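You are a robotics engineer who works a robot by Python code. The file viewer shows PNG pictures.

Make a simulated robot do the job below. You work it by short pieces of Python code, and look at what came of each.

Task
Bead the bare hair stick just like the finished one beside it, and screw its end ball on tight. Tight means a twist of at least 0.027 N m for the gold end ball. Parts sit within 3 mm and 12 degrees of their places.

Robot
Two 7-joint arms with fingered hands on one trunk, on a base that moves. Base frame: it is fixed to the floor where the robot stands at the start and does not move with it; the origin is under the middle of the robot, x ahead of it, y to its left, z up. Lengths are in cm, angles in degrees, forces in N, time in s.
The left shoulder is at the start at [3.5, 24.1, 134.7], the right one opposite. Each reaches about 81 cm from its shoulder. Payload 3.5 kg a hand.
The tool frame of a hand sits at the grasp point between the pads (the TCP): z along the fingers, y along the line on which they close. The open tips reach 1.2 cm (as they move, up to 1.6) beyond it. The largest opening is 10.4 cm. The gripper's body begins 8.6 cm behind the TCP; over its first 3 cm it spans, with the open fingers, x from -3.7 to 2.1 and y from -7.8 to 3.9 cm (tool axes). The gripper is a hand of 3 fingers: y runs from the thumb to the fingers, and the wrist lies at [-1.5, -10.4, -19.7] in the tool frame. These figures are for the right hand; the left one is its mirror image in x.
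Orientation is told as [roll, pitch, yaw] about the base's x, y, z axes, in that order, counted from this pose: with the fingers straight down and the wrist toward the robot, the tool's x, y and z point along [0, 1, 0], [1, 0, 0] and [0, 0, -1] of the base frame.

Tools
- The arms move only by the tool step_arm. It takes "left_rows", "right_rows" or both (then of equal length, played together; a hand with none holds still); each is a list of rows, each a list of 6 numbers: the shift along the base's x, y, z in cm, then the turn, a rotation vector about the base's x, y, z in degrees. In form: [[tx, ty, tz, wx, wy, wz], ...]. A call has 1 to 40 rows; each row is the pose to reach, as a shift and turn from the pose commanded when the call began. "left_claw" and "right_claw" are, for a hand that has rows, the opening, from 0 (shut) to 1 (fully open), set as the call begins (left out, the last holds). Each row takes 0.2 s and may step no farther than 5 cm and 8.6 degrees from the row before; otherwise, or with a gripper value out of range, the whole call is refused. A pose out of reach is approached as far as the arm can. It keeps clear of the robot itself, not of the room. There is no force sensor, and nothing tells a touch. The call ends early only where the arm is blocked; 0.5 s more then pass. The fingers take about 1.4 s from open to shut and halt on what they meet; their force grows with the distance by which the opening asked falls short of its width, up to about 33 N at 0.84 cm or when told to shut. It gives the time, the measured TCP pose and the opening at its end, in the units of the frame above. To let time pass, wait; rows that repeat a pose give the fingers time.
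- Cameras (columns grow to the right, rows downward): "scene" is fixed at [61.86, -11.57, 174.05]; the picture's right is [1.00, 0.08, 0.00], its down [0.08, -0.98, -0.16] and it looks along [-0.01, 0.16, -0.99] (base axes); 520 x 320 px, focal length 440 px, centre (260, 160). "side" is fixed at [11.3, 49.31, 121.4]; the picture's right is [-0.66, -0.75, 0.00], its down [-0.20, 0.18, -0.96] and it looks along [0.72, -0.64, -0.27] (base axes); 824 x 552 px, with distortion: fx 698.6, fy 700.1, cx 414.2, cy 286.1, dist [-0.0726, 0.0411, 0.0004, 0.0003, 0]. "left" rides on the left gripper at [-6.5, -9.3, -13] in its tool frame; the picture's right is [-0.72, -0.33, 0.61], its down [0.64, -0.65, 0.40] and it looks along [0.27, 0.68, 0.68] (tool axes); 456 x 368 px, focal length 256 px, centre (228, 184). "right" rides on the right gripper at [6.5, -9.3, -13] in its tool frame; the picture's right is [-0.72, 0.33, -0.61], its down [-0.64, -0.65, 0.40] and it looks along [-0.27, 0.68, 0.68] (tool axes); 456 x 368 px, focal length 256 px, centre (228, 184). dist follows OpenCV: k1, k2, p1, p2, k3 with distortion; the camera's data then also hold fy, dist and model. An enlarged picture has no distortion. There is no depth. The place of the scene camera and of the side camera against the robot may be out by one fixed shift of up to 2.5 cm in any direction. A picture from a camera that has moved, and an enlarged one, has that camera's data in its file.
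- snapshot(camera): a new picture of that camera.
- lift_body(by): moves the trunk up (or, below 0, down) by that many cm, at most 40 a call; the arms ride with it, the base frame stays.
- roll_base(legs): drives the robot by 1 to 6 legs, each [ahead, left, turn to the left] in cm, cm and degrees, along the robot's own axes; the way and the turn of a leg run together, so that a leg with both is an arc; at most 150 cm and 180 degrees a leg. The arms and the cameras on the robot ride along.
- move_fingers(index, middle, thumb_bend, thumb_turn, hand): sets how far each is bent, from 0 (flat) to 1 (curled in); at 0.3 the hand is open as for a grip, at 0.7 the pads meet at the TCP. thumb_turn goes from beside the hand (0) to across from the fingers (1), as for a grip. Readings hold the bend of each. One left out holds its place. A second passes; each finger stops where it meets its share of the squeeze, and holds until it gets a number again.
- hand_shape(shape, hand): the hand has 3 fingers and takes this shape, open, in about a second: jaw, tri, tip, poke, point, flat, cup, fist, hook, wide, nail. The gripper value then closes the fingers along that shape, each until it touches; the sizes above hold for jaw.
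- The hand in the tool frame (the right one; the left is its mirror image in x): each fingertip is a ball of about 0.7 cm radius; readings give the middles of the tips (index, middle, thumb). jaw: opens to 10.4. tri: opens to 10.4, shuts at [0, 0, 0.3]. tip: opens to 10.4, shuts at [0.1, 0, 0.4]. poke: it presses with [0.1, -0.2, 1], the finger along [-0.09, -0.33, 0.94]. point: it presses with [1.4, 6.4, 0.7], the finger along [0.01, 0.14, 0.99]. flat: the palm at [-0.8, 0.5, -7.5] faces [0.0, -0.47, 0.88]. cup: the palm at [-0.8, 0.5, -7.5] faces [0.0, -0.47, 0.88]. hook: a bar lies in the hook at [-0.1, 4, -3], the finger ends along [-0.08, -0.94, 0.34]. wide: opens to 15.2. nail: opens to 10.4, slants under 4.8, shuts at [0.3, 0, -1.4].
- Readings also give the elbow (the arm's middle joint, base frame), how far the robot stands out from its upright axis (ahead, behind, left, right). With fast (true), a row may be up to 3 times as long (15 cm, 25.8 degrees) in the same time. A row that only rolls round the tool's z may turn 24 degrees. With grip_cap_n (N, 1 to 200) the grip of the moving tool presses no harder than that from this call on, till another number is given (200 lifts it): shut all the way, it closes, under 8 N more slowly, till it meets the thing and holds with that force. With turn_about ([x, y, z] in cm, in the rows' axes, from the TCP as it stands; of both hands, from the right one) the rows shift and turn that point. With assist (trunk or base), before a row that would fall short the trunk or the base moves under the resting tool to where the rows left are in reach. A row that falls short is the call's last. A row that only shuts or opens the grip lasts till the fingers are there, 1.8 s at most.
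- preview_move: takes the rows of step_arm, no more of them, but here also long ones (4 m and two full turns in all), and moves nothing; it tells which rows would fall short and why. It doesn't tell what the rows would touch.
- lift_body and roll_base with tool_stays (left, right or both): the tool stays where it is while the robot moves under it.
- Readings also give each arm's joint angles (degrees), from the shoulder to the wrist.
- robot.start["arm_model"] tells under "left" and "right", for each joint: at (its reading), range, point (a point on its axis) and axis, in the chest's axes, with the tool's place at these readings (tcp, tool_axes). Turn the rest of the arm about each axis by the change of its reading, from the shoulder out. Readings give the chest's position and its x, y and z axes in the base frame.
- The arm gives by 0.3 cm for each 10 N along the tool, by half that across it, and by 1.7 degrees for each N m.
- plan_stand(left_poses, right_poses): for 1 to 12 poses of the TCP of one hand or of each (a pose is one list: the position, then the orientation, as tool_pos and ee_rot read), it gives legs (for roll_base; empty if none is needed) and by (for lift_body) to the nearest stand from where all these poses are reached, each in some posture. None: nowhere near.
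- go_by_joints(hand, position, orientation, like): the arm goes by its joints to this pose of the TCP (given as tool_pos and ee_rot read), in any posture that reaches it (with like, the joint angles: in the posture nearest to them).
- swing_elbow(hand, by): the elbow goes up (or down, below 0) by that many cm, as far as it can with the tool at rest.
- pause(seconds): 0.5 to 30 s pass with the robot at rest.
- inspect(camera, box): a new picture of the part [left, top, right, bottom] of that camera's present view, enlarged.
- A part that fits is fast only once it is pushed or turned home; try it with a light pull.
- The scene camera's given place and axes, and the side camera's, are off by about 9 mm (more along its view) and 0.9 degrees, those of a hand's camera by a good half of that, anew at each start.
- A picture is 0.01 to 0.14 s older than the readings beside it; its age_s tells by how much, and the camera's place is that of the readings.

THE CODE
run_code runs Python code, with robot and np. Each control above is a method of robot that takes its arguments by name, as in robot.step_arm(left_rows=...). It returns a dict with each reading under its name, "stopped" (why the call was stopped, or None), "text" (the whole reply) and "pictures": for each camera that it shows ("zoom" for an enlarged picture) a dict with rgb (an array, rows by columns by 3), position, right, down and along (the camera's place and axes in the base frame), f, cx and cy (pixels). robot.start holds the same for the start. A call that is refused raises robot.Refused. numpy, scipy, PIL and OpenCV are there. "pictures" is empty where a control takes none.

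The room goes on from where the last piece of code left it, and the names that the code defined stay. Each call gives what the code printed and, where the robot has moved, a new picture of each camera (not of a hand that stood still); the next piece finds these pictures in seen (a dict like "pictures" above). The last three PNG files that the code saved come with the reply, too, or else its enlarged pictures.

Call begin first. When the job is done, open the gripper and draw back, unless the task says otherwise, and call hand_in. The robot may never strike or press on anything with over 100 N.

Request:
begin()

```text
The code runs in /workdir/runs/start0.
t: 0.0
left_tool_pos: [39.23, 12.09, 108.1]
left_ee_rot: [-0.1, 0.1, 0.0]
left_gripper_width: 10.36
left_shape: jaw
left_bend: [0.3, 0.3, 0.3, 0.97]
left_fingertips: [[-0.68, 5.76, 0.31], [1.09, 5.95, 0.42], [0.03, -5.95, 0.19]]
left_joint angles: [21.0, 7.6, -29.3, 134.0, -2.8, -114.3, 28.9]
left_elbow: [15.27, 26.76, 107.02]
right_tool_pos: [44.45, -24.31, 105.65]
right_ee_rot: [0.0, 0.1, 0.0]
right_gripper_width: 10.36
right_shape: jaw
right_bend: [0.3, 0.3, 0.3, 0.97]
right_fingertips: [[0.57, 5.74, 0.35], [-1.08, 5.89, 0.45], [0.1, -5.93, 0.22]]
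right_joint angles: [18.9, 25.5, -12.7, 124.9, 18.6, -97.5, 24.3]
right_elbow: [13.93, -36.45, 109.27]
trunk travel left (down, up): [-44.2, 31.2]
robot x, y, heading: [0.08, -0.26, -0.2]
stands out: [52.1, 24.0, 33.5, 43.2]
chest position: [1.53, -0.06, 134.92]
chest axes: [[0.9991, 0.0, -0.0423], [0.0, 1.0, 0.0], [0.0423, 0.0, 0.9991]]
at 0 s; pictures: scene, right, left, side
```

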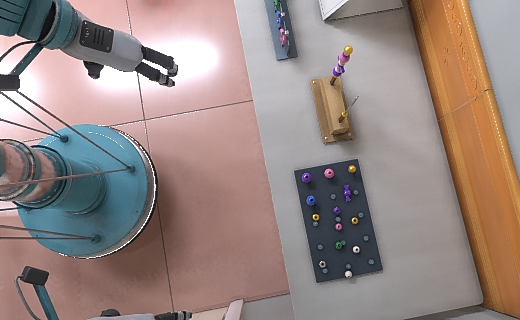

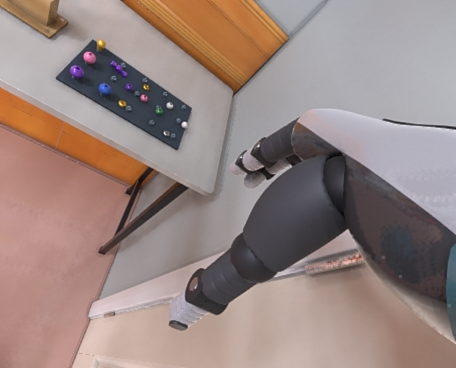

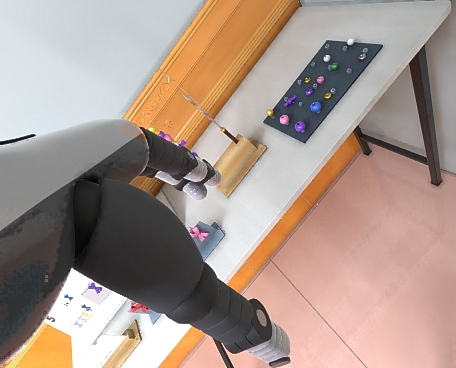

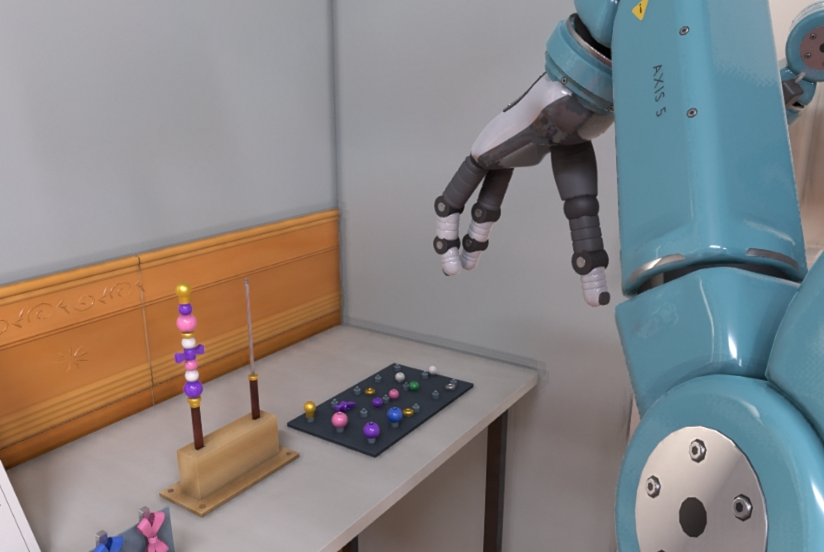

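```python
from PIL import Image
import json
def save(p,name): Image.fromarray(p['rgb']).save(name)
r=robot.inspect(camera='side',box=[130,265,300,425]); z1=r['pictures']['zoom']; save(z1,'a.png')
print(r['text'])
r=robot.inspect(camera='side',box=[280,345,480,465]); z2=r['pictures']['zoom']; save(z2,'b.png')
r=robot.inspect(camera='scene',box=[280,150,400,290]); z3=r['pictures']['zoom']; save(z3,'c.png')
for z in (z1,z2,z3): print({k:(v if k!='rgb' else v.shape) for k,v in z.items()})
print(robot.start.keys())
print(robot.start['arm_model'])
```

```text
3.40 times; it has an f, cx and cy of its own
{'position': array([ 11.3 ,  49.31, 121.4 ]), 'right': array([-0.6639, -0.7478,  0.    ]), 'down': array([-0.2038,  0.181 , -0.9621]), 'along': array([ 0.7195, -0.6388, -0.2726]), 'f': 2371.9, 'cx': 1095.5, 'cy': 72.4, 'age_s': 0.022, 'rgb': (549, 824, 3)}
{'position': array([ 11.3 ,  49.31, 121.4 ]), 'right': array([-0.6639, -0.7478,  0.    ]), 'down': array([-0.2038,  0.181 , -0.9621]), 'along': array([ 0.7195, -0.6388, -0.2726]), 'f': 2860.5, 'cx': 553.2, 'cy': -213.8, 'age_s': 0.022, 'rgb': (549, 824, 3)}
{'position': array([ 61.86, -11.57, 174.05]), 'right': array([0.9966, 0.0824, 0.    ]), 'down': array([ 0.0814, -0.9839, -0.1589]), 'along': array([-0.0131,  0.1584, -0.9873]), 'f': 1004.8, 'cx': 77.1, 'cy': 22.9, 'age_s': 0.025, 'rgb': (320, 520, 3)}
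dict_keys(['stopped', 'text', 't', 'left_tool_pos', 'left_ee_rot', 'left_gripper_width', 'left_shape', 'left_bend', 'left_fingertips', 'left_joint angles', 'left_elbow', 'right_tool_pos', 'right_ee_rot', 'right_gripper_width', 'right_shape', 'right_bend', 'right_fingertips', 'right_joint angles', 'right_elbow', 'trunk travel left (down, up)', 'robot x, y, heading', 'stands out', 'chest position', 'chest axes', 'pictures', 'arm_model'])
{'left': {'at': [21.01, 7.61, -29.3, 134.0, -2.84, -114.28, 28.92], 'range': [[-66.0, 170.0], [-23.0, 147.0], [-147.0, 147.0], [2.0, 144.0], [-164.0, 164.0], [-115.0, 115.0], [-172.0, 172.0]], 'point': [[2.0, 17.35, 0.0], [2.0, 24.05, 0.0], [5.22, 25.25, -8.37], [15.12, 26.65, -27.18], [20.69, 22.03, -21.25], [27.42, 13.68, -5.65], [30.92, 13.68, -9.9]], 'axis': [[0.0, -1.0, 0.0], [0.9335, 0.0, 0.3585], [-0.3553, -0.1324, 0.9253], [-0.4155, -0.8644, -0.2832], [-0.3555, 0.4409, -0.8242], [-0.3735, -0.8753, -0.3072], [-0.6348, -0.0003, 0.7727]], 'slides': [False, False, False, False, False, False, False], 'tcp': [38.69, 12.18, -24.92], 'tool_axes': [[-0.0002, 1.0, 0.0002], [0.9991, 0.0002, 0.042], [0.042, 0.0002, -0.9991]]}, 'right': {'at': [18.89, 25.45, -12.69, 124.85, 18.56, -97.46, 24.29], 'range': [[-66.0, 170.0], [-23.0, 147.0], [-147.0, 147.0], [2.0, 144.0], [-164.0, 164.0], [-115.0, 115.0], [-172.0, 172.0]], 'point': [[2.0, -17.35, 0.0], [2.0, -24.05, 0.0], [4.64, -27.94, -7.73], [13.55, -36.44, -25.12], [21.29, -33.49, -20.75], [32.95, -25.76, -7.99], [36.44, -25.76, -12.24]], 'axis': [[0.0, -1.0, 0.0], [-0.9462, 0.0, -0.3237], [0.2923, -0.4297, -0.8543], [0.0722, -0.8809, 0.4678], [0.6155, 0.4084, 0.674], [0.3182, -0.9112, 0.2615], [0.635, 0.0, -0.7725]], 'slides': [False, False, False, False, False, False, False], 'tcp': [44.21, -24.25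, -27.26], 'tool_axes': [[-0.0004, 1.0, -0.0003], [0.9991, 0.0004, 0.0422], [0.0422, -0.0003, -0.9991]]}}
at 0 s; pictures: a.png, b.png, c.png
```

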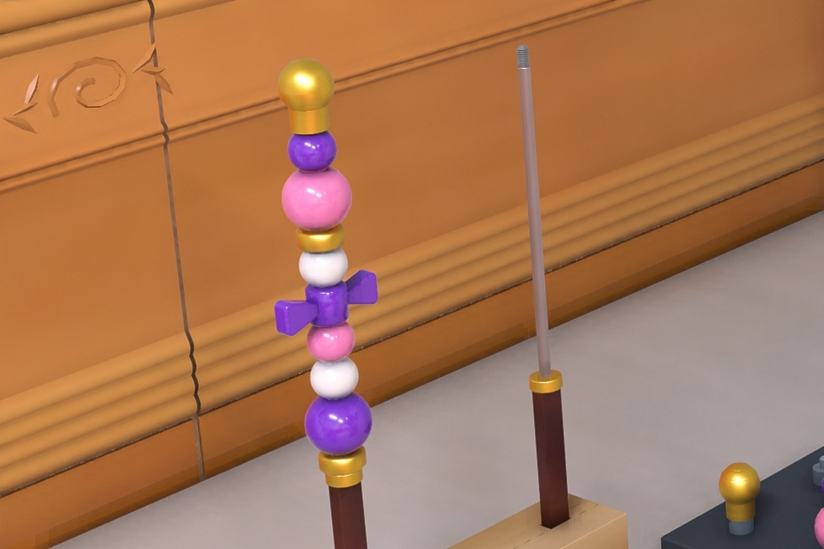

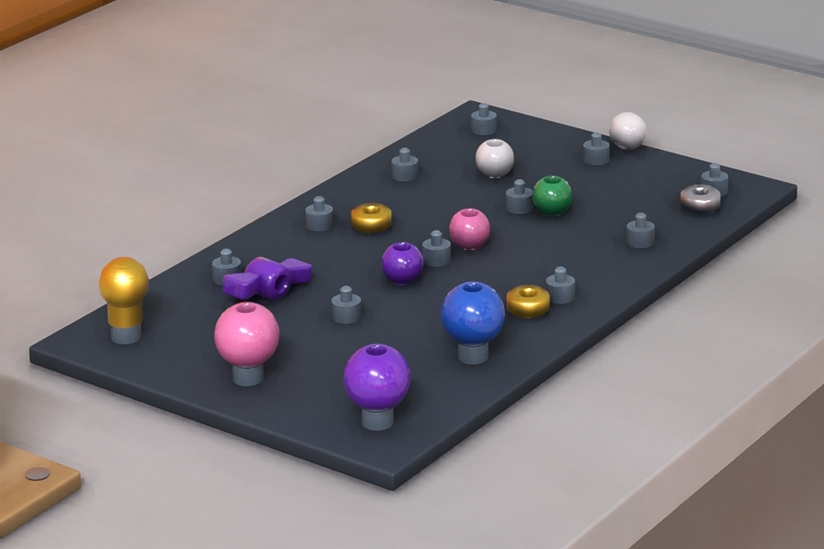

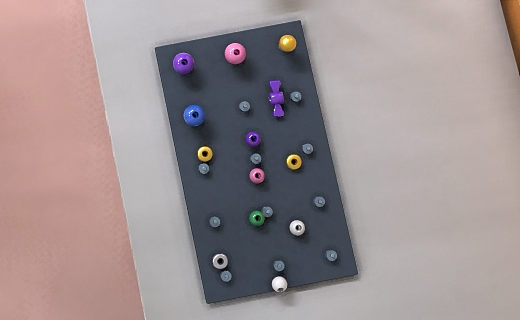

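```python
r=robot.inspect(camera='side',box=[140,340,275,430]); z1=r['pictures']['zoom']; save(z1,'a.png')
r=robot.inspect(camera='side',box=[140,270,275,360]); z2=r['pictures']['zoom']; save(z2,'b.png')
r=robot.inspect(camera='side',box=[360,350,480,430]); z3=r['pictures']['zoom']; save(z3,'c.png')
```

```text
at 0 s; pictures: a.png, b.png, c.png
```

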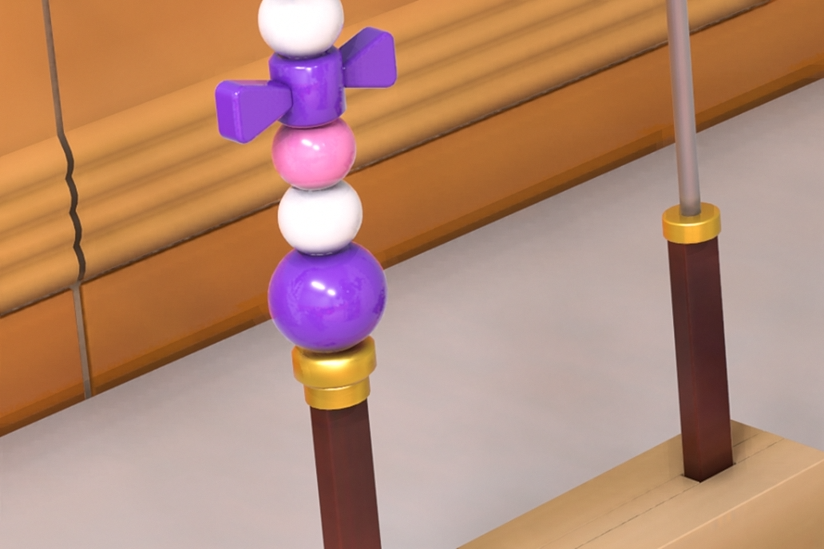

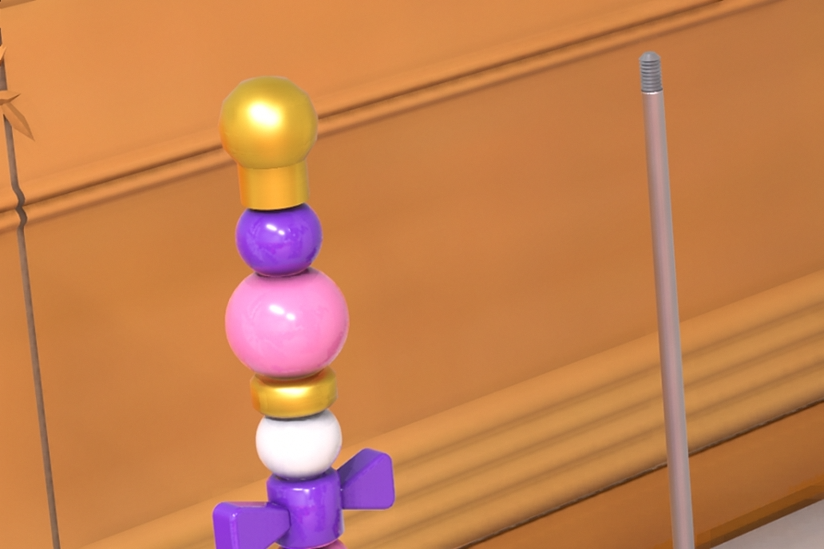

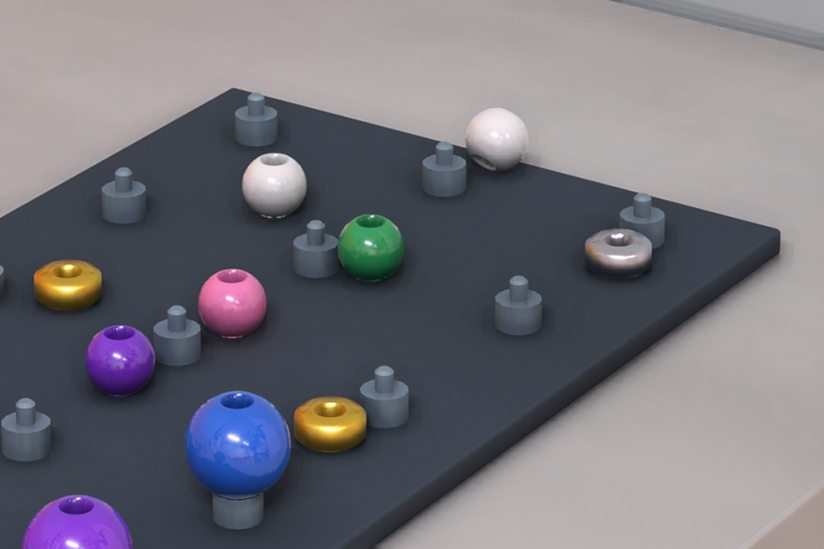

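```python
r=robot.inspect(camera='scene',box=[290,160,385,220]); s1=r['pictures']['zoom']; save(s1,'a.png')
r=robot.inspect(camera='scene',box=[295,220,390,285]); s2=r['pictures']['zoom']; save(s2,'b.png')
r=robot.inspect(camera='scene',box=[270,40,410,150]); s3=r['pictures']['zoom']; save(s3,'c.png')
```

```text
at 0 s; pictures: a.png, b.png, c.png
```

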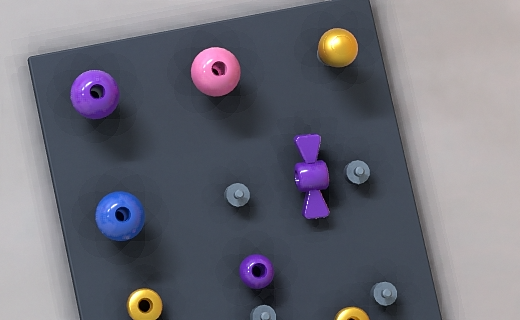

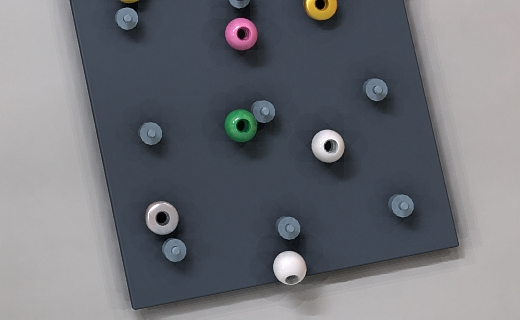

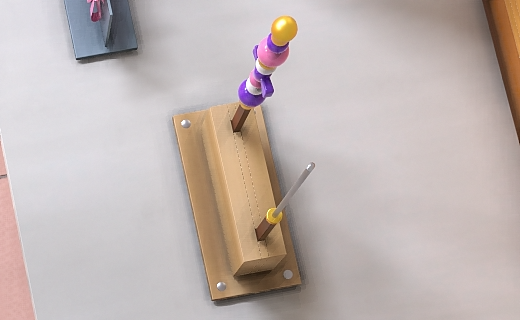

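```python
import cv2
from scipy.spatial.transform import Rotation as Rot
np.set_printoptions(precision=3,suppress=True,linewidth=160)
def ray(p,u,v):
    if 'dist' in p and p.get('dist') is not None:
        K=np.array([[p['f'],0,p['cx']],[0,p.get('fy',p['f']),p['cy']],[0,0,1.]])
        x,y=cv2.undistortPoints(np.array([[[u,v]]],float),K,np.array(p['dist'],float))[0,0]
    else:
        x=(u-p['cx'])/p['f']; y=(v-p['cy'])/p['f']
    d=np.array(p['along'])+x*np.array(p['right'])+y*np.array(p['down'])
    return np.array(p['position'],float),d/np.linalg.norm(d)
def tri(*rays):
    A=np.zeros((3,3));b=np.zeros(3)
    for o,d in rays:
        M=np.eye(3)-np.outer(d,d);A+=M;b+=M@o
    X=np.linalg.solve(A,b)
    return X,[float(np.linalg.norm(np.cross(X-o,d))) for o,d in rays]
def proj(p,X):
    d=np.array(X)-np.array(p['position'])
    z=d@np.array(p['along'])
    return np.array([p['cx']+p['f']*(d@np.array(p['right']))/z,p['cy']+p['f']*(d@np.array(p['down']))/z])
def zoom(cam,box,name=None):
    r=robot.inspect(camera=cam,box=[float(b) for b in box]); p=r['pictures']['zoom']
    if name: save(p,name)
    return p
zb=zoom('side',[280,345,480,465]); zc=zoom('scene',[280,150,400,290]); za=zoom('side',[130,265,300,425])
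pts={'Lpurple':((377,377),(183.5,63)),'Lpink':((247,335),(235,53)),'end':((124,281),(288,43)),'blue':((473,313),(194,115)),
'spurple':((402.5,262),(253,138.5)),'spink':((469.5,229),(257,175.5)),'gold1':((528,300),(205,154)),'gold2':((371,217),(294,161.5)),
'green':((552,195),(256.5,218)),'white1':((494.5,158),(297,227.5)),'white2':((627.5,130),(279.5,284)),'silver':((700,198),(220,261)),'bow':((268,278),(277,99)),
'c1':((30,349),(301,20)),'c2':((393,477),(155,47)),'c3':((797,185),(206,303)),'c4':((471,101),(357,274))}
for k,(a,b) in pts.items():
    print(k,*tri(ray(zb,*a),ray(zc,*b)))
print('tip',*tri(ray(za,522.5,46),ray(s3,312,164)))
print('collar',*tri(ray(za,545,378),ray(s3,275,215)))
print('ball',*tri(ray(za,306,85),ray(s3,285,28)))
print('base',*tri(ray(za,555,522),ray(s3,261,235)))
print({k:(v if k!='rgb' else v.shape) for k,v in robot.start['pictures']['side'].items()})
print({k:(v if k!='rgb' else v.shape) for k,v in robot.start['pictures']['right'].items()})
```

```text
Lpurple [71.596  1.252 81.148] [1.1583295143356787, 1.1583295143357037]
Lpink [76.299  2.606 81.172] [1.1591456864918817, 1.1591456864918646]
end [81.069  3.903 81.648] [1.1601011512315793, 1.160101151231594]
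blue [72.876 -3.531 81.218] [1.1392815905832332, 1.139281590583245]
spurple [78.53  -5.2   80.416] [1.1109420398208711, 1.1109420398208838]
spink [79.099 -8.567 80.394] [1.1143892266718693, 1.1143892266718534]
gold1 [74.254 -6.986 80.054] [1.1257283121769943, 1.1257283121769754]
gold2 [82.481 -6.98  80.141] [1.116768020758395, 1.1167680207583994]
green [ 79.254 -12.435  80.47 ] [1.1065152012779476, 1.1065152012779746]
white1 [ 82.976 -12.975  80.495] [1.1034155095969709, 1.103415509596959]
white2 [ 81.602 -18.162  80.603] [1.063740020122128, 1.063740020122125]
silver [ 76.194 -16.605  80.184] [1.0762058217771704, 1.0762058217771584]
bow [80.593 -1.285 80.307] [1.1548325269809971, 1.154832526981005]
c1 [82.579  6.539 79.598] [1.1378428420605902, 1.1378428420605833]
c2 [68.961  2.766 79.514] [1.1638718405448933, 1.1638718405448942]
c3 [ 75.198 -20.462  79.902] [1.0703281657738897, 1.0703281657739019]
c4 [ 88.752 -16.705  79.92 ] [1.0930411949353631, 1.0930411949353673]
tip [ 77.432  13.597 101.168] [1.163360899157678, 1.16336089915766]
collar [77.463 13.552 89.755] [1.1815529441766477, 1.18155294417666]
ball [ 75.219  21.722 101.853] [1.1592748071041676, 1.1592748071041843]
base [77.491 13.5   84.477] [1.2053428757453226, 1.205342875745324]
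{'position': array([ 11.3 ,  49.31, 121.4 ]), 'right': array([-0.664, -0.748,  0.   ]), 'down': array([-0.204,  0.181, -0.962]), 'along': array([ 0.72 , -0.639, -0.273]), 'f': 698.6, 'cx': 414.2, 'cy': 286.1, 'fy': 700.1, 'dist': array([-0.073,  0.041,  0.   ,  0.   ,  0.   ]), 'model': 'radial', 'age_s': 0.022, 'rgb': (552, 824, 3)}
{'position': array([ 35.28, -17.84, 118.67]), 'right': array([ 0.324, -0.718,  0.615]), 'down': array([-0.652, -0.641, -0.405]), 'along': array([ 0.685, -0.27 , -0.676]), 'f': 256.5, 'cx': 228.0, 'cy': 184.0, 'age_s': 0.03, 'rgb': (368, 456, 3)}
at 0 s; pictures: 011_zoom.png, 012_zoom.png, 013_zoom.png
```

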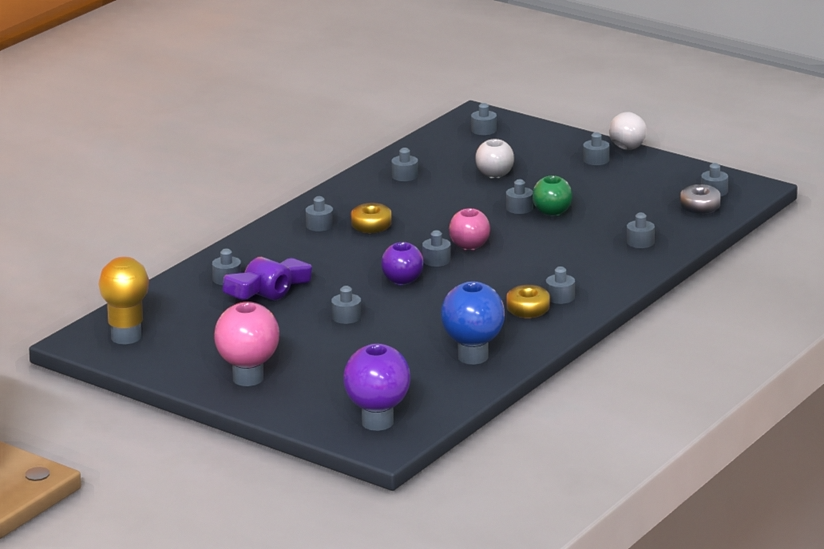

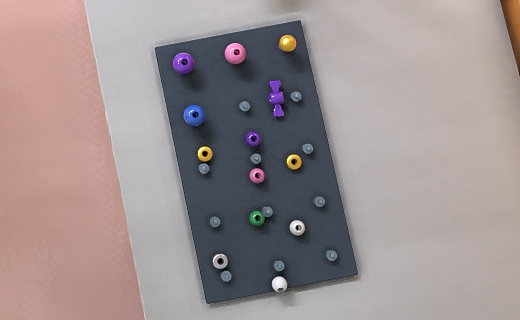

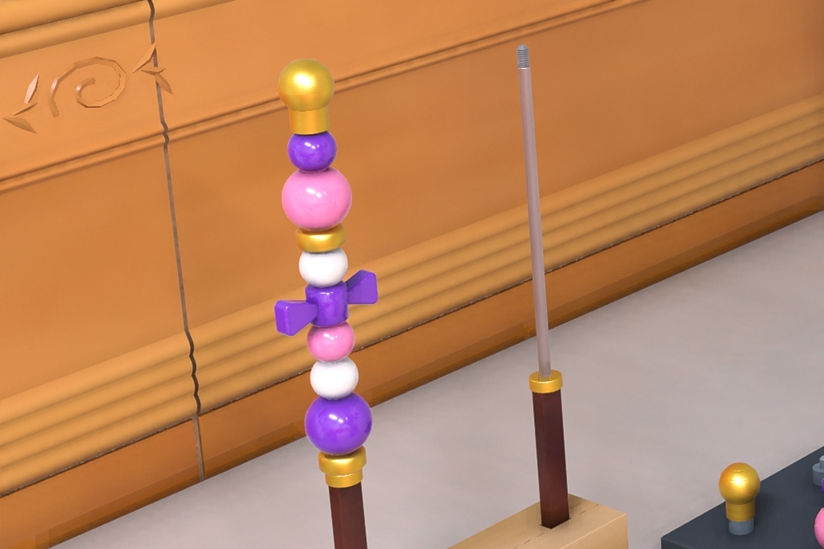

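```python
import time
def onplane(r,z):
    o,d=r; return o+d*(z-o[2])/d[2]
sc=robot.start['pictures']['scene']
for uv in [(233,0),(253,100),(290,300),(408,0),(483,305),(240,300),(155,190),(290,58),(325,20)]:
    print(uv,onplane(ray(sc,*uv),79))
print(robot.plan_stand(right_poses=[[77.5,13.5,104,0,0,15],[81.6,-18,80.5,0,0,15],[71.6,1.2,81,0,0,15],[83,-13,80.5,0,0,15]]))
for n in ('left','right','side','scene'):
    p=robot.start['pictures'][n]
    Image.fromarray(p['rgb']).resize((p['rgb'].shape[1]*2,p['rgb'].shape[0]*2),Image.LANCZOS).save(n+'.png') if n in('left','right') else None
```

```text
(233, 0) [51.231 40.732 79.   ]
(253, 100) [57.915 17.112 79.   ]
(290, 300) [ 69.263 -25.245  79.   ]
(408, 0) [91.802 44.087 79.   ]
(483, 305) [109.335 -22.937  79.   ]
(240, 300) [ 58.882 -26.103  79.   ]
(155, 190) [38.474 -4.754 79.   ]
(290, 58) [65.463 27.665 79.   ]
(325, 20) [72.853 37.536 79.   ]
{'stopped': None, 'text': 'legs: [[22.5, 7.5, 0.0]]\nby: -20.0', 'legs': [[22.5, 7.5, 0.0]], 'by': -20.0, 'pictures': {}}
at 0 s; pictures: scene, side, left.png, right.png
```

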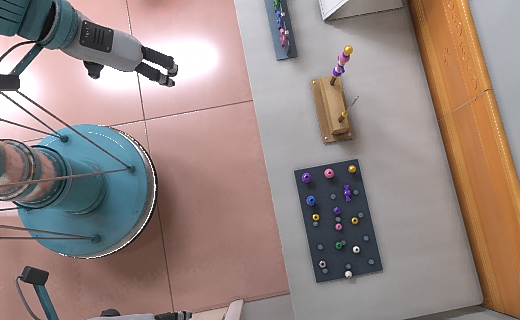

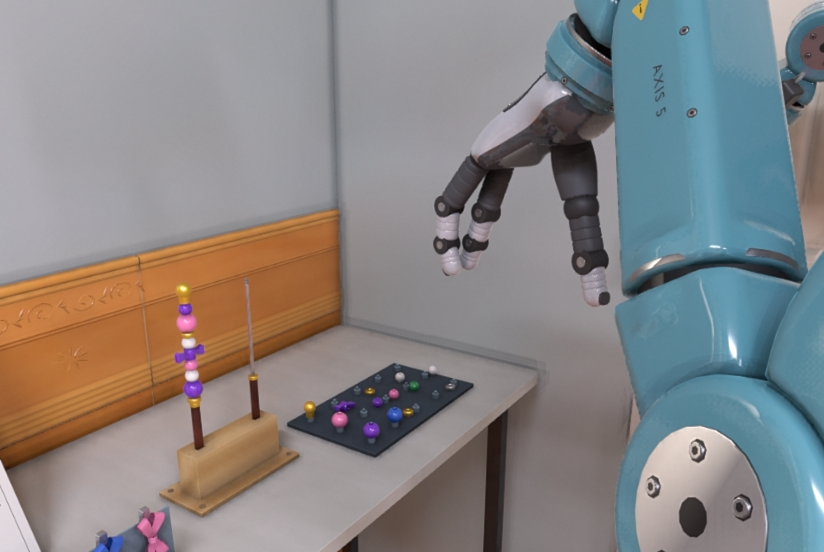

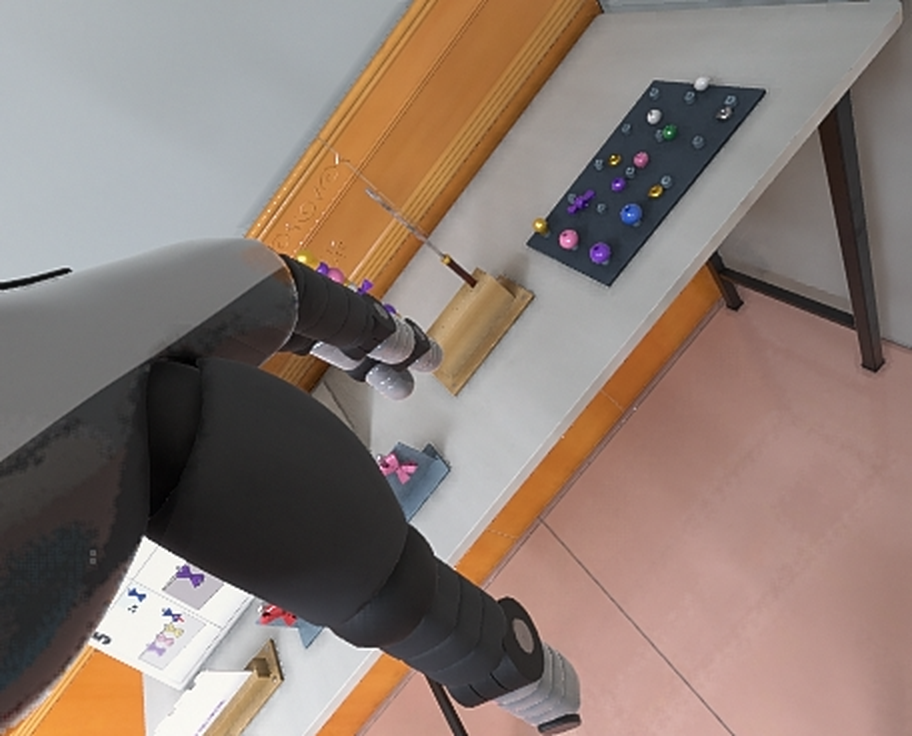

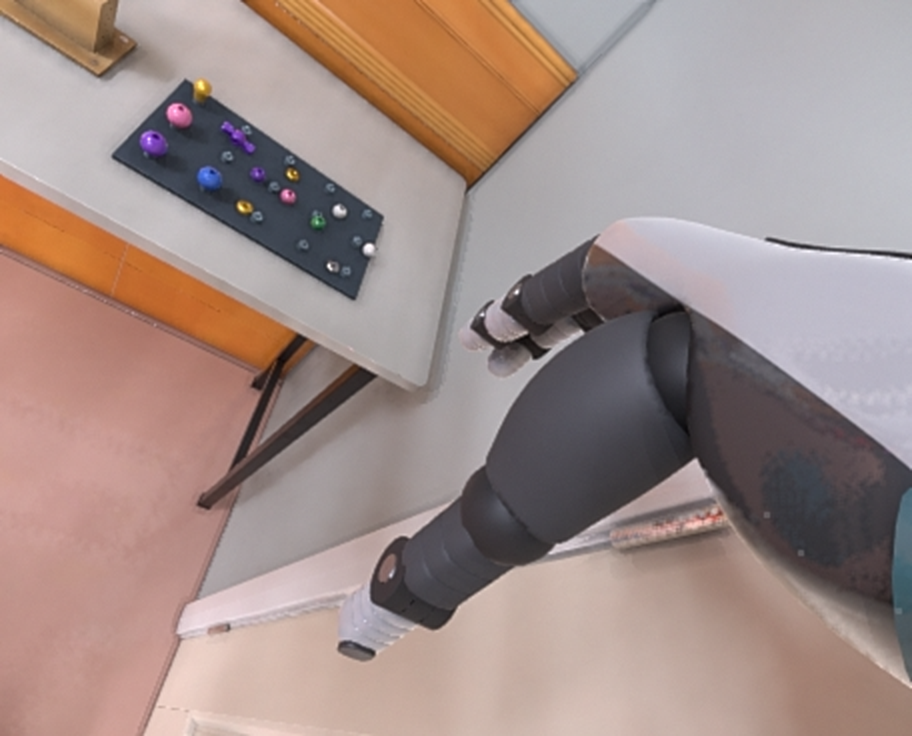

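```python
pr=robot.start['pictures']['right']; pl=robot.start['pictures']['left']; ps=robot.start['pictures']['side']
print('table corner',onplane(ray(pr,208,194),79),onplane(ray(pl,449,2),79),onplane(ray(ps,540,372),79))
print('back corner',onplane(ray(pr,234,93),79),onplane(ray(pl,300,7),79),onplane(ray(ps,342,325),79))
print('floor/wall',onplane(ray(pr,92,302),0),onplane(ray(pr,88,330),0),onplane(ray(pr,110,262),0), onplane(ray(sc,240,300),0))
r=robot.hand_shape(shape='tip',hand='left')
print(r['text'])
r=robot.step_arm(left_rows=[[0,0,0,0,0,0]]*2,left_claw=0.15)
print(r['text'])
p=zoom('side',[420,90,640,330],'a.png')
p=zoom('scene',[60,10,200,110],'b.png')
p=zoom('left',[130,90,330,290],'c.png')
```

```text
table corner [ 69.292 -30.643  79.   ] [ 69.502 -31.193  79.   ] [ 73.598 -32.193  79.   ]
back corner [106.012 -22.378  79.   ] [106.685 -21.954  79.   ] [112.305 -22.378  79.   ]
floor/wall [ 56.576 -36.194   0.   ] [ 48.374 -41.011   0.   ] [ 72.31  -32.565   0.   ] [ 56.407 -38.182   0.   ]
t: 0.9
left_tool_pos: [39.23, 12.09, 108.1]
left_ee_rot: [-0.1, 0.1, 0.0]
left_gripper_width: 9.83
left_shape: tip
left_bend: [0.31, 0.9, 0.3, 0.97]
left_fingertips: [[-0.02, 5.79, 0.14], [0.93, -0.31, -4.16], [0.03, -5.95, 0.19]]
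left_joint angles: [21.0, 7.6, -29.3, 134.0, -2.8, -114.3, 28.9]
left_elbow: [15.67, 26.72, 106.96]
right_tool_pos: [44.45, -24.32, 105.65]
right_ee_rot: [0.0, 0.1, 0.0]
right_gripper_width: 10.36
right_shape: jaw
right_bend: [0.3, 0.3, 0.3, 0.97]
right_fingertips: [[0.57, 5.74, 0.35], [-1.08, 5.89, 0.45], [0.1, -5.93, 0.22]]
right_joint angles: [18.9, 25.5, -12.7, 124.9, 18.6, -97.5, 24.3]
right_elbow: [13.93, -36.45, 109.27]
trunk travel left (down, up): [-44.2, 31.2]
robot x, y, heading: [0.08, -0.26, -0.2]
stands out: [52.1, 24.0, 33.5, 43.2]
chest position: [1.53, -0.06, 134.92]
chest axes: [[0.9991, 0.0, -0.0422], [0.0, 1.0, 0.0], [0.0422, 0.0, 0.9991]]
t: 3.2
left_tool_pos: [39.23, 12.09, 108.1]
left_ee_rot: [-0.1, 0.1, 0.0]
left_gripper_width: 1.44
left_shape: tip
left_bend: [0.65, 0.93, 0.65, 1.0]
left_fingertips: [[-0.02, 1.39, 0.39], [0.93, -0.4, -4.69], [0.02, -1.45, 0.31]]
left_joint angles: [21.0, 7.6, -29.3, 134.0, -2.8, -114.3, 28.9]
left_elbow: [15.67, 26.72, 106.96]
right_tool_pos: [44.45, -24.31, 105.65]
right_ee_rot: [0.0, 0.1, 0.0]
right_gripper_width: 10.36
right_shape: jaw
right_bend: [0.3, 0.3, 0.3, 0.97]
right_fingertips: [[0.57, 5.74, 0.35], [-1.08, 5.89, 0.45], [0.1, -5.93, 0.22]]
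right_joint angles: [18.9, 25.5, -12.7, 124.9, 18.6, -97.5, 24.3]
right_elbow: [13.93, -36.45, 109.27]
left joints allow a turn about the tool's z of: [250.0, 0.0]
trunk travel left (down, up): [-44.2, 31.2]
robot x, y, heading: [0.08, -0.26, -0.2]
stands out: [52.1, 24.0, 33.5, 43.2]
chest position: [1.53, -0.06, 134.92]
chest axes: [[0.9991, 0.0, -0.0423], [0.0, 1.0, 0.0], [0.0423, 0.0, 0.9991]]
at 3 s; pictures: scene, left, side, a.png, b.png, c.png
```

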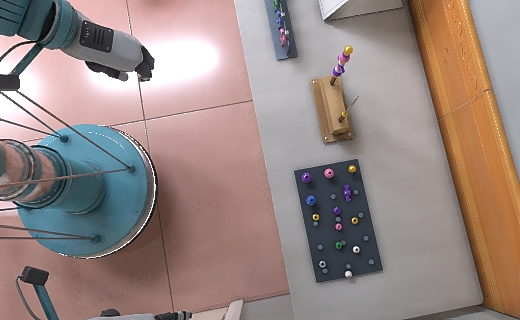

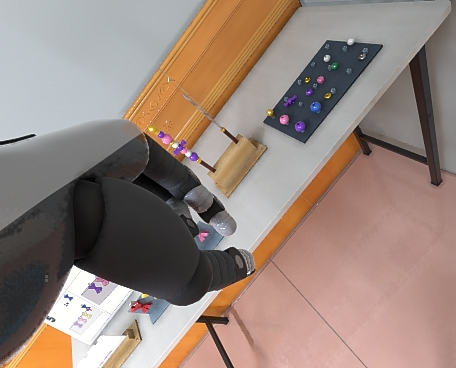

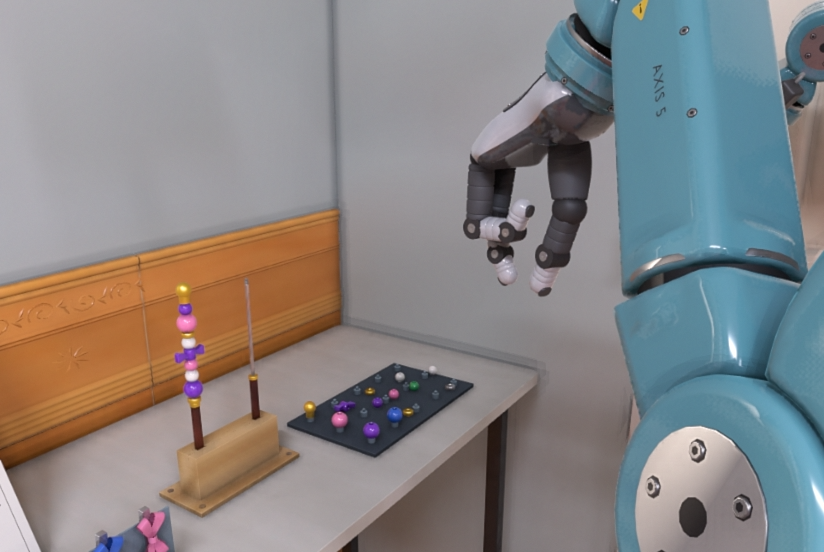

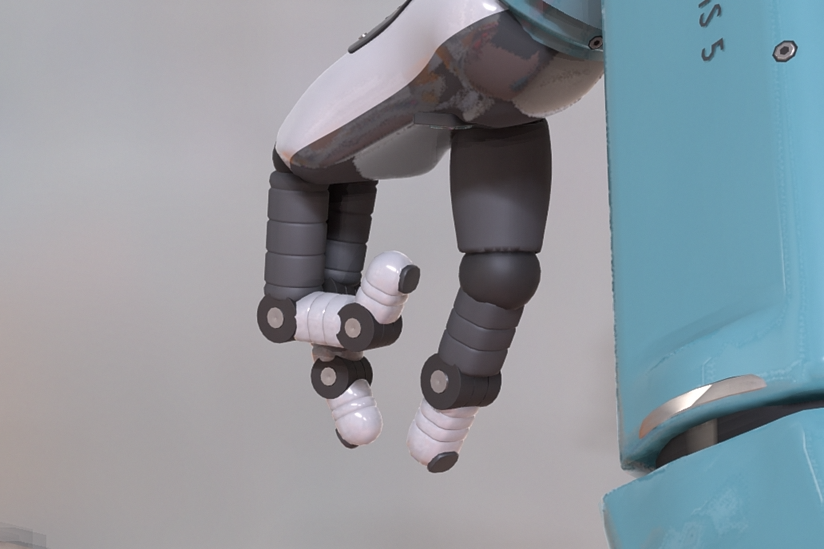

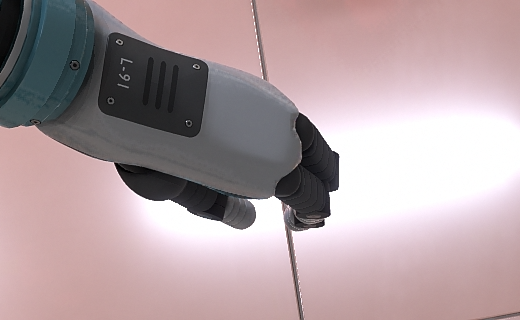

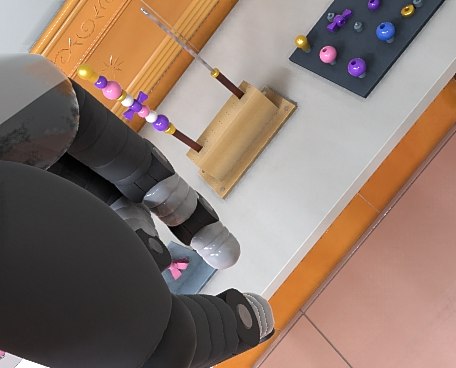

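```python
def brief(r,h='right'):
    print('t',r['t'],'stop',r['stopped'],h,'pos',r[h+'_tool_pos'],'rot',r[h+'_ee_rot'],'w',r[h+'_gripper_width'],r[h+'_shape'],'tips',r[h+'_fingertips'],'\n   q',r[h+'_joint angles'],'elb',r[h+'_elbow'],'chest',r['chest position'])
r=robot.hand_shape(shape='nail',hand='left'); brief(r,'left')
for c in (0.3,0.23,0.14,0.0):
    r=robot.step_arm(left_rows=[[0,0,0,0,0,0]]*2,left_claw=c); brief(r,'left'); print(r['left_bend'])
    if c==0.14:
        p=zoom('side',[440,170,620,310],'a.png'); p=zoom('left',[160,160,300,300],'c.png')
r=robot.hand_shape(shape='tri',hand='left'); brief(r,'left')
for c in (0.25,0.1):
    r=robot.step_arm(left_rows=[[0,0,0,0,0,0]]*2,left_claw=c); brief(r,'left')
p=zoom('side',[440,170,620,310],'b.png')
```

```text
t 4.1 stop None left pos [39.23, 12.09, 108.1] rot [-0.1, 0.1, 0.0] w 9.84 nail tips [[-0.02, 5.68, 0.35], [0.93, -0.4, -4.69], [-0.08, -5.8, 0.21]] 
   q [21.0, 7.6, -29.3, 134.0, -2.8, -114.3, 28.9] elb [15.67, 26.72, 106.96] chest [1.53, -0.06, 134.92]
t 6.2 stop None left pos [39.23, 12.09, 108.1] rot [-0.1, 0.1, 0.0] w 3.13 nail tips [[-0.2, 2.36, -1.35], [0.91, -0.39, -4.7], [-0.21, -2.32, -1.55]] 
   q [21.0, 7.6, -29.3, 134.0, -2.8, -114.3, 28.9] elb [15.67, 26.72, 106.96] chest [1.53, -0.06, 134.92]
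[0.7, 0.93, 0.5, 1.0]
t 7.3 stop None left pos [39.23, 12.09, 108.1] rot [-0.1, 0.1, 0.0] w 2.38 nail tips [[-0.12, 2.04, -1.36], [0.91, -0.39, -4.7], [-0.2, -2.02, -1.52]] 
   q [21.0, 7.6, -29.3, 134.0, -2.8, -114.3, 28.9] elb [15.67, 26.72, 106.96] chest [1.53, -0.06, 134.92]
[0.71, 0.93, 0.5, 1.0]
t 8.3 stop None left pos [39.23, 12.09, 108.1] rot [-0.1, 0.1, 0.0] w 1.42 nail tips [[-0.25, 1.33, -1.49], [0.86, -0.44, -4.82], [-0.2, -1.38, -1.59]] 
   q [21.0, 7.6, -29.3, 134.0, -2.8, -114.3, 28.9] elb [15.67, 26.72, 106.96] chest [1.53, -0.06, 134.92]
[0.74, 0.93, 0.5, 1.0]
t 9.8 stop None left pos [39.23, 12.09, 108.1] rot [-0.1, 0.1, 0.0] w 0.0 nail tips [[-0.48, 0.26, -1.37], [0.9, -0.42, -4.98], [-0.21, -0.64, -1.52]] 
   q [21.0, 7.6, -29.3, 134.0, -2.8, -114.3, 28.9] elb [15.67, 26.72, 106.96] chest [1.53, -0.06, 134.92]
[0.77, 0.95, 0.51, 1.0]
t 10.8 stop None left pos [39.23, 12.09, 108.1] rot [-0.1, 0.1, 0.0] w 9.09 tri tips [[-0.83, 5.46, 0.41], [1.06, 5.02, 0.45], [-0.07, -5.3, 0.39]] 
   q [21.0, 7.6, -29.3, 134.0, -2.8, -114.3, 28.9] elb [15.67, 26.72, 106.96] chest [1.53, -0.06, 134.92]
t 13.0 stop None left pos [39.23, 12.09, 108.1] rot [-0.1, 0.1, 0.0] w 2.58 tri tips [[-0.96, 1.99, 0.35], [0.92, 2.0, 0.42], [-0.02, -2.0, 0.4]] 
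   q [21.0, 7.6, -29.3, 134.0, -2.8, -114.3, 28.9] elb [15.67, 26.72, 106.96] chest [1.53, -0.06, 134.92]
t 14.4 stop None left pos [39.23, 12.09, 108.1] rot [-0.1, 0.1, 0.0] w 0.85 tri tips [[-0.81, 1.12, 0.35], [0.93, 1.18, 0.46], [-0.01, -1.16, 0.33]] 
   q [21.0, 7.6, -29.3, 134.0, -2.8, -114.3, 28.9] elb [15.67, 26.72, 106.96] chest [1.53, -0.06, 134.92]
at 14 s; pictures: scene, left, side, a.png, c.png, b.png
```

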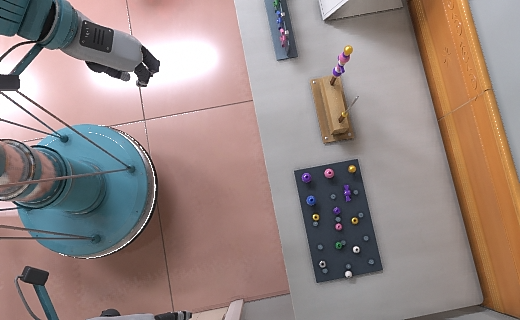

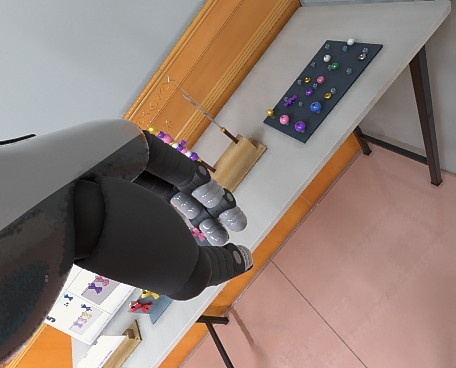

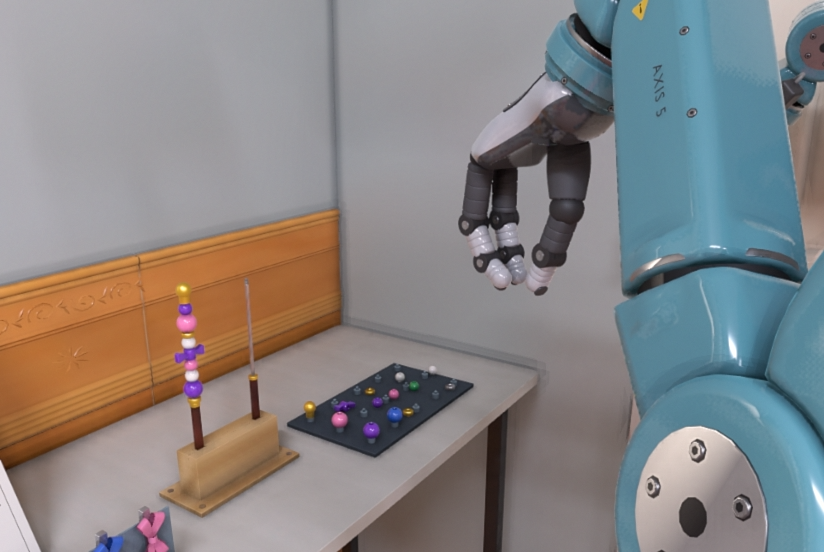

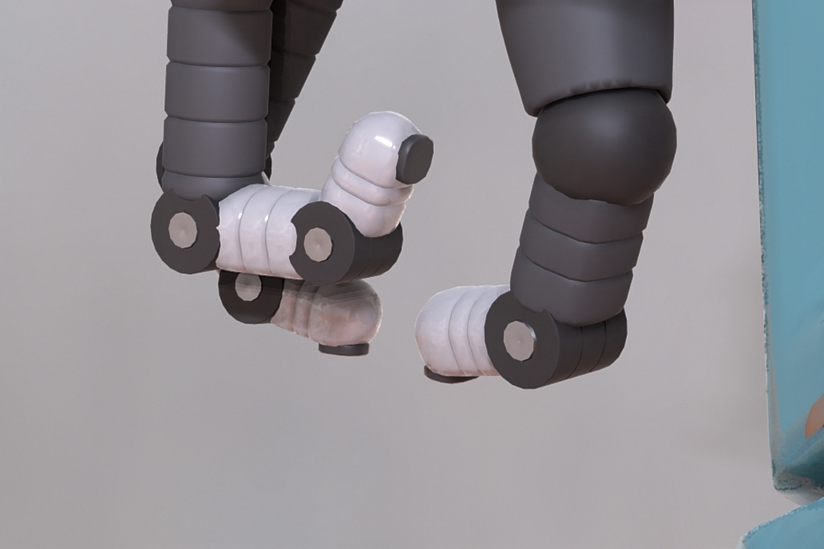

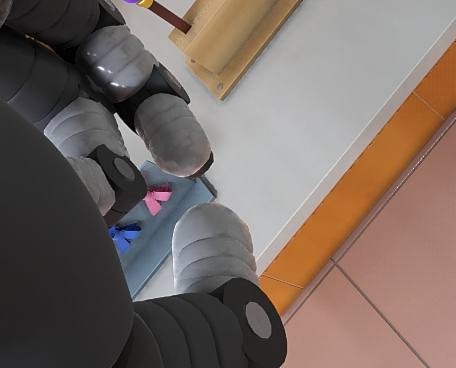

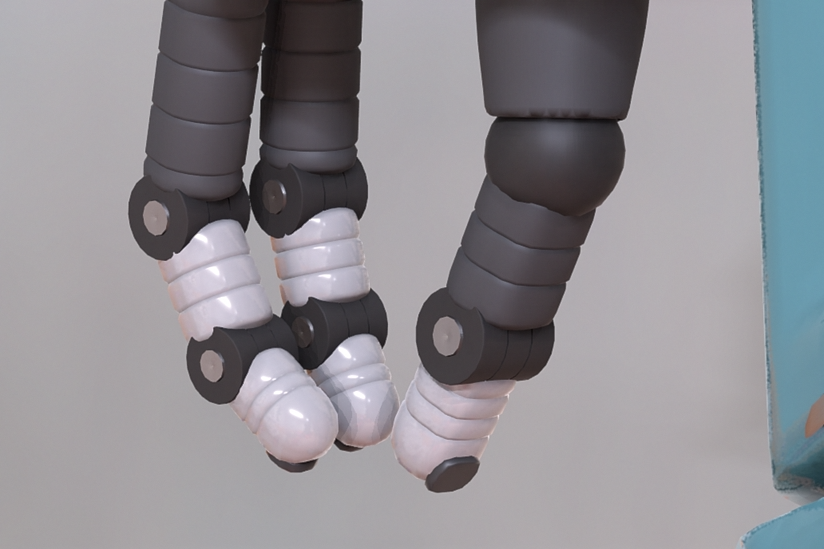

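```python
from scipy.optimize import least_squares
AM=robot.start['arm_model']
R0=np.array([[0,1,0],[1,0,0],[0,0,-1.]]).T
def rpy2R(rpy): return Rot.from_euler('xyz',rpy,degrees=True).as_matrix()@R0
def R2rpy(R): return Rot.from_matrix(R@R0.T).as_euler('xyz',degrees=True)
def fk(h,q):
    m=AM[h]; R=np.eye(3); t=np.zeros(3); P=[]
    for i in range(7):
        p=np.array(m['point'][i]); a=np.array(m['axis'][i]); a=a/np.linalg.norm(a)
        P.append(R@p+t)
        Ri=Rot.from_rotvec(a*np.radians(q[i]-m['at'][i])).as_matrix()
        t=t+R@(p-Ri@p); R=R@Ri
    return R@np.array(m['tcp'])+t, R@np.array(m['tool_axes']).T, np.array(P)
def ik(h,pos,Rt,chest,Rc,q0,elb=None):
    m=AM[h]; lo,hi=np.array(m['range']).T
    pc=Rc.T@(np.array(pos)-chest); Rtc=Rc.T@Rt
    def res(q):
        p,R,P=fk(h,q)
        e=[p-pc,Rot.from_matrix(R@Rtc.T).as_rotvec()*30,(q-np.array(q0))*0.002]
        if elb is not None: e.append(0.02*((Rc@P[3]+chest)-elb))
        return np.concatenate(e)
    s=least_squares(res,np.clip(q0,lo+1,hi-1),bounds=(lo,hi))
    p,R,P=fk(h,s.x)
    return s.x,np.linalg.norm(s.fun[:6]),(Rc@P.T).T+chest
Rz=lambda a:Rot.from_euler('z',a,degrees=True).as_matrix()
Rx=lambda a:Rot.from_euler('x',a,degrees=True).as_matrix()
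Ry=lambda a:Rot.from_euler('y',a,degrees=True).as_matrix()
q0=robot.start['right_joint angles']
for bx,by,hd,cz in [(28,10,0,128),(30,8,10,128),(30,12,0,122),(32,5,15,125)]:
    print('stand',bx,by,hd,cz)
    Rc=Rz(hd)@Ry(2.4); ch=np.array([bx,by,cz])+Rz(hd)@np.array([1.5,0,0])
    for pos,rpy in [((77.5,13.5,104),(0,0,15)),((77.5,13.5,104),(0,0,90)),((77.5,13.5,104),(0,0,-45)),((80,-18,80),(0,0,15)),((80,-18,80),(0,0,90)),((71,1,81),(0,0,15)),((80,-1,80),(0,0,100)),((80,-1,80),(0,0,-80))]:
        q,e,P=ik('right',pos,rpy2R(rpy),ch,Rc,q0)
        print('  ',pos,rpy,q.round(0),round(e,2),P[3].round(0))
```

```text
stand 28 10 0 128
   (77.5, 13.5, 104) (0, 0, 15) [ 44.  -8. -38.  95.   4. -99.  28.] 0.0 [ 53.  -8. 107.]
   (77.5, 13.5, 104) (0, 0, 90) [ 55.  -7. -25.  71.  50. -98. -48.] 0.0 [ 57.  -9. 112.]
   (77.5, 13.5, 104) (0, 0, -45) [  52.  -23.  -41.   69.  -22. -115.   77.] 1.79 [ 53.  -1. 112.]
   (80, -18, 80) (0, 0, 15) [ 20.  24. -16.  78.  31. -53.  -7.] 0.0 [ 43. -26. 102.]
   (80, -18, 80) (0, 0, 90) [  57.   14.    1.   12.   43.  -80. -116.] 0.73 [ 57. -21. 113.]
   (71, 1, 81) (0, 0, 15) [ 11.  12. -34. 100.   1. -65.  23.] 0.0 [ 38. -19.  99.]
   (80, -1, 80) (0, 0, 100) [  58.   -3.   -4.   12.   40.  -75. -109.] 0.62 [ 58. -12. 113.]
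   (80, -1, 80) (0, 0, -80) [ 51. -18. -35.  22. -18. -87. 117.] 0.01 [ 54.  -3. 111.]
stand 30 8 10 128
   (77.5, 13.5, 104) (0, 0, 15) [  40.   -2.  -36.  107.    1. -107.   33.] 0.0 [ 57.  -9. 105.]
   (77.5, 13.5, 104) (0, 0, 90) [  48.    3.  -24.   89.   52. -100.  -37.] 0.0 [ 61. -12. 109.]
   (77.5, 13.5, 104) (0, 0, -45) [  37.  -23.  -29.   86.  -43. -115.   67.] 3.47 [ 53.   1. 107.]
   (80, -18, 80) (0, 0, 15) [  3.  32.  -8.  94.  28. -53.   5.] 0.0 [ 43. -30. 102.]
   (80, -18, 80) (0, 0, 90) [ 28.  26.  -0.  56.  60. -88. -96.] 0.0 [ 54. -26. 105.]
   (71, 1, 81) (0, 0, 15) [  1.  17. -30. 110.  -4. -68.  31.] 0.0 [ 41. -22.  99.]
   (80, -1, 80) (0, 0, 100) [ 34.  12. -14.  57.  54. -84. -88.] 0.0 [ 56. -17. 104.]
   (80, -1, 80) (0, 0, -80) [  34.   -7.  -27.   56.  -26. -103.  113.] 0.0 [ 54.  -7. 104.]
stand 30 12 0 122
   (77.5, 13.5, 104) (0, 0, 15) [  49.   -8.  -36.  103.    8. -111.   28.] 0.0 [ 57.  -6. 103.]
   (77.5, 13.5, 104) (0, 0, 90) [  58.   -5.  -24.   81.   54. -107.  -40.] 0.0 [ 60.  -8. 107.]
   (77.5, 13.5, 104) (0, 0, -45) [  46.  -23.  -33.   84.  -34. -115.   63.] 6.01 [ 54.   1. 104.]
   (80, -18, 80) (0, 0, 15) [ 17.  29. -11.  93.  34. -64.  -4.] 0.0 [ 43. -26.  97.]
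   (80, -18, 80) (0, 0, 90) [ 44.  21.  -6.  48.  56. -96. -98.] 0.0 [ 54. -23. 103.]
   (71, 1, 81) (0, 0, 15) [ 10.  17. -32. 115.   5. -77.  23.] 0.0 [ 40. -19.  93.]
   (80, -1, 80) (0, 0, 100) [ 44.   7. -17.  53.  53. -92. -89.] 0.0 [ 56. -15. 101.]
   (80, -1, 80) (0, 0, -80) [  38.  -10.  -30.   61.  -27. -108.  103.] 0.0 [53. -5. 99.]
stand 32 5 15 125
   (77.5, 13.5, 104) (0, 0, 15) [  48.    4.  -44.  112.   10. -115.   47.] 0.0 [ 64. -11. 105.]
   (77.5, 13.5, 104) (0, 0, 90) [  48.    5.  -24.   97.   53. -104.  -27.] 0.0 [ 65. -13. 106.]
   (77.5, 13.5, 104) (0, 0, -45) [  34.  -23.  -28.   93.  -48. -115.   65.] 6.56 [ 54.  -0. 103.]
   (80, -18, 80) (0, 0, 15) [ -7.  32.  -1. 109.  24. -60.  12.] 0.0 [ 44. -33.  99.]
   (80, -18, 80) (0, 0, 90) [ 15.  30.   4.  79.  65. -90. -83.] 0.0 [ 54. -30. 100.]
   (71, 1, 81) (0, 0, 15) [ -1.  17. -32. 119.  -9. -76.  37.] 0.0 [ 44. -25.  96.]
   (80, -1, 80) (0, 0, 100) [ 26.  18. -15.  77.  58. -86. -75.] 0.0 [ 57. -22.  99.]
   (80, -1, 80) (0, 0, -80) [  28.   -7.  -24.   71.  -30. -114.  111.] 0.0 [55. -9. 99.]
at 14 s; pictures: none, as the robot has not moved
```

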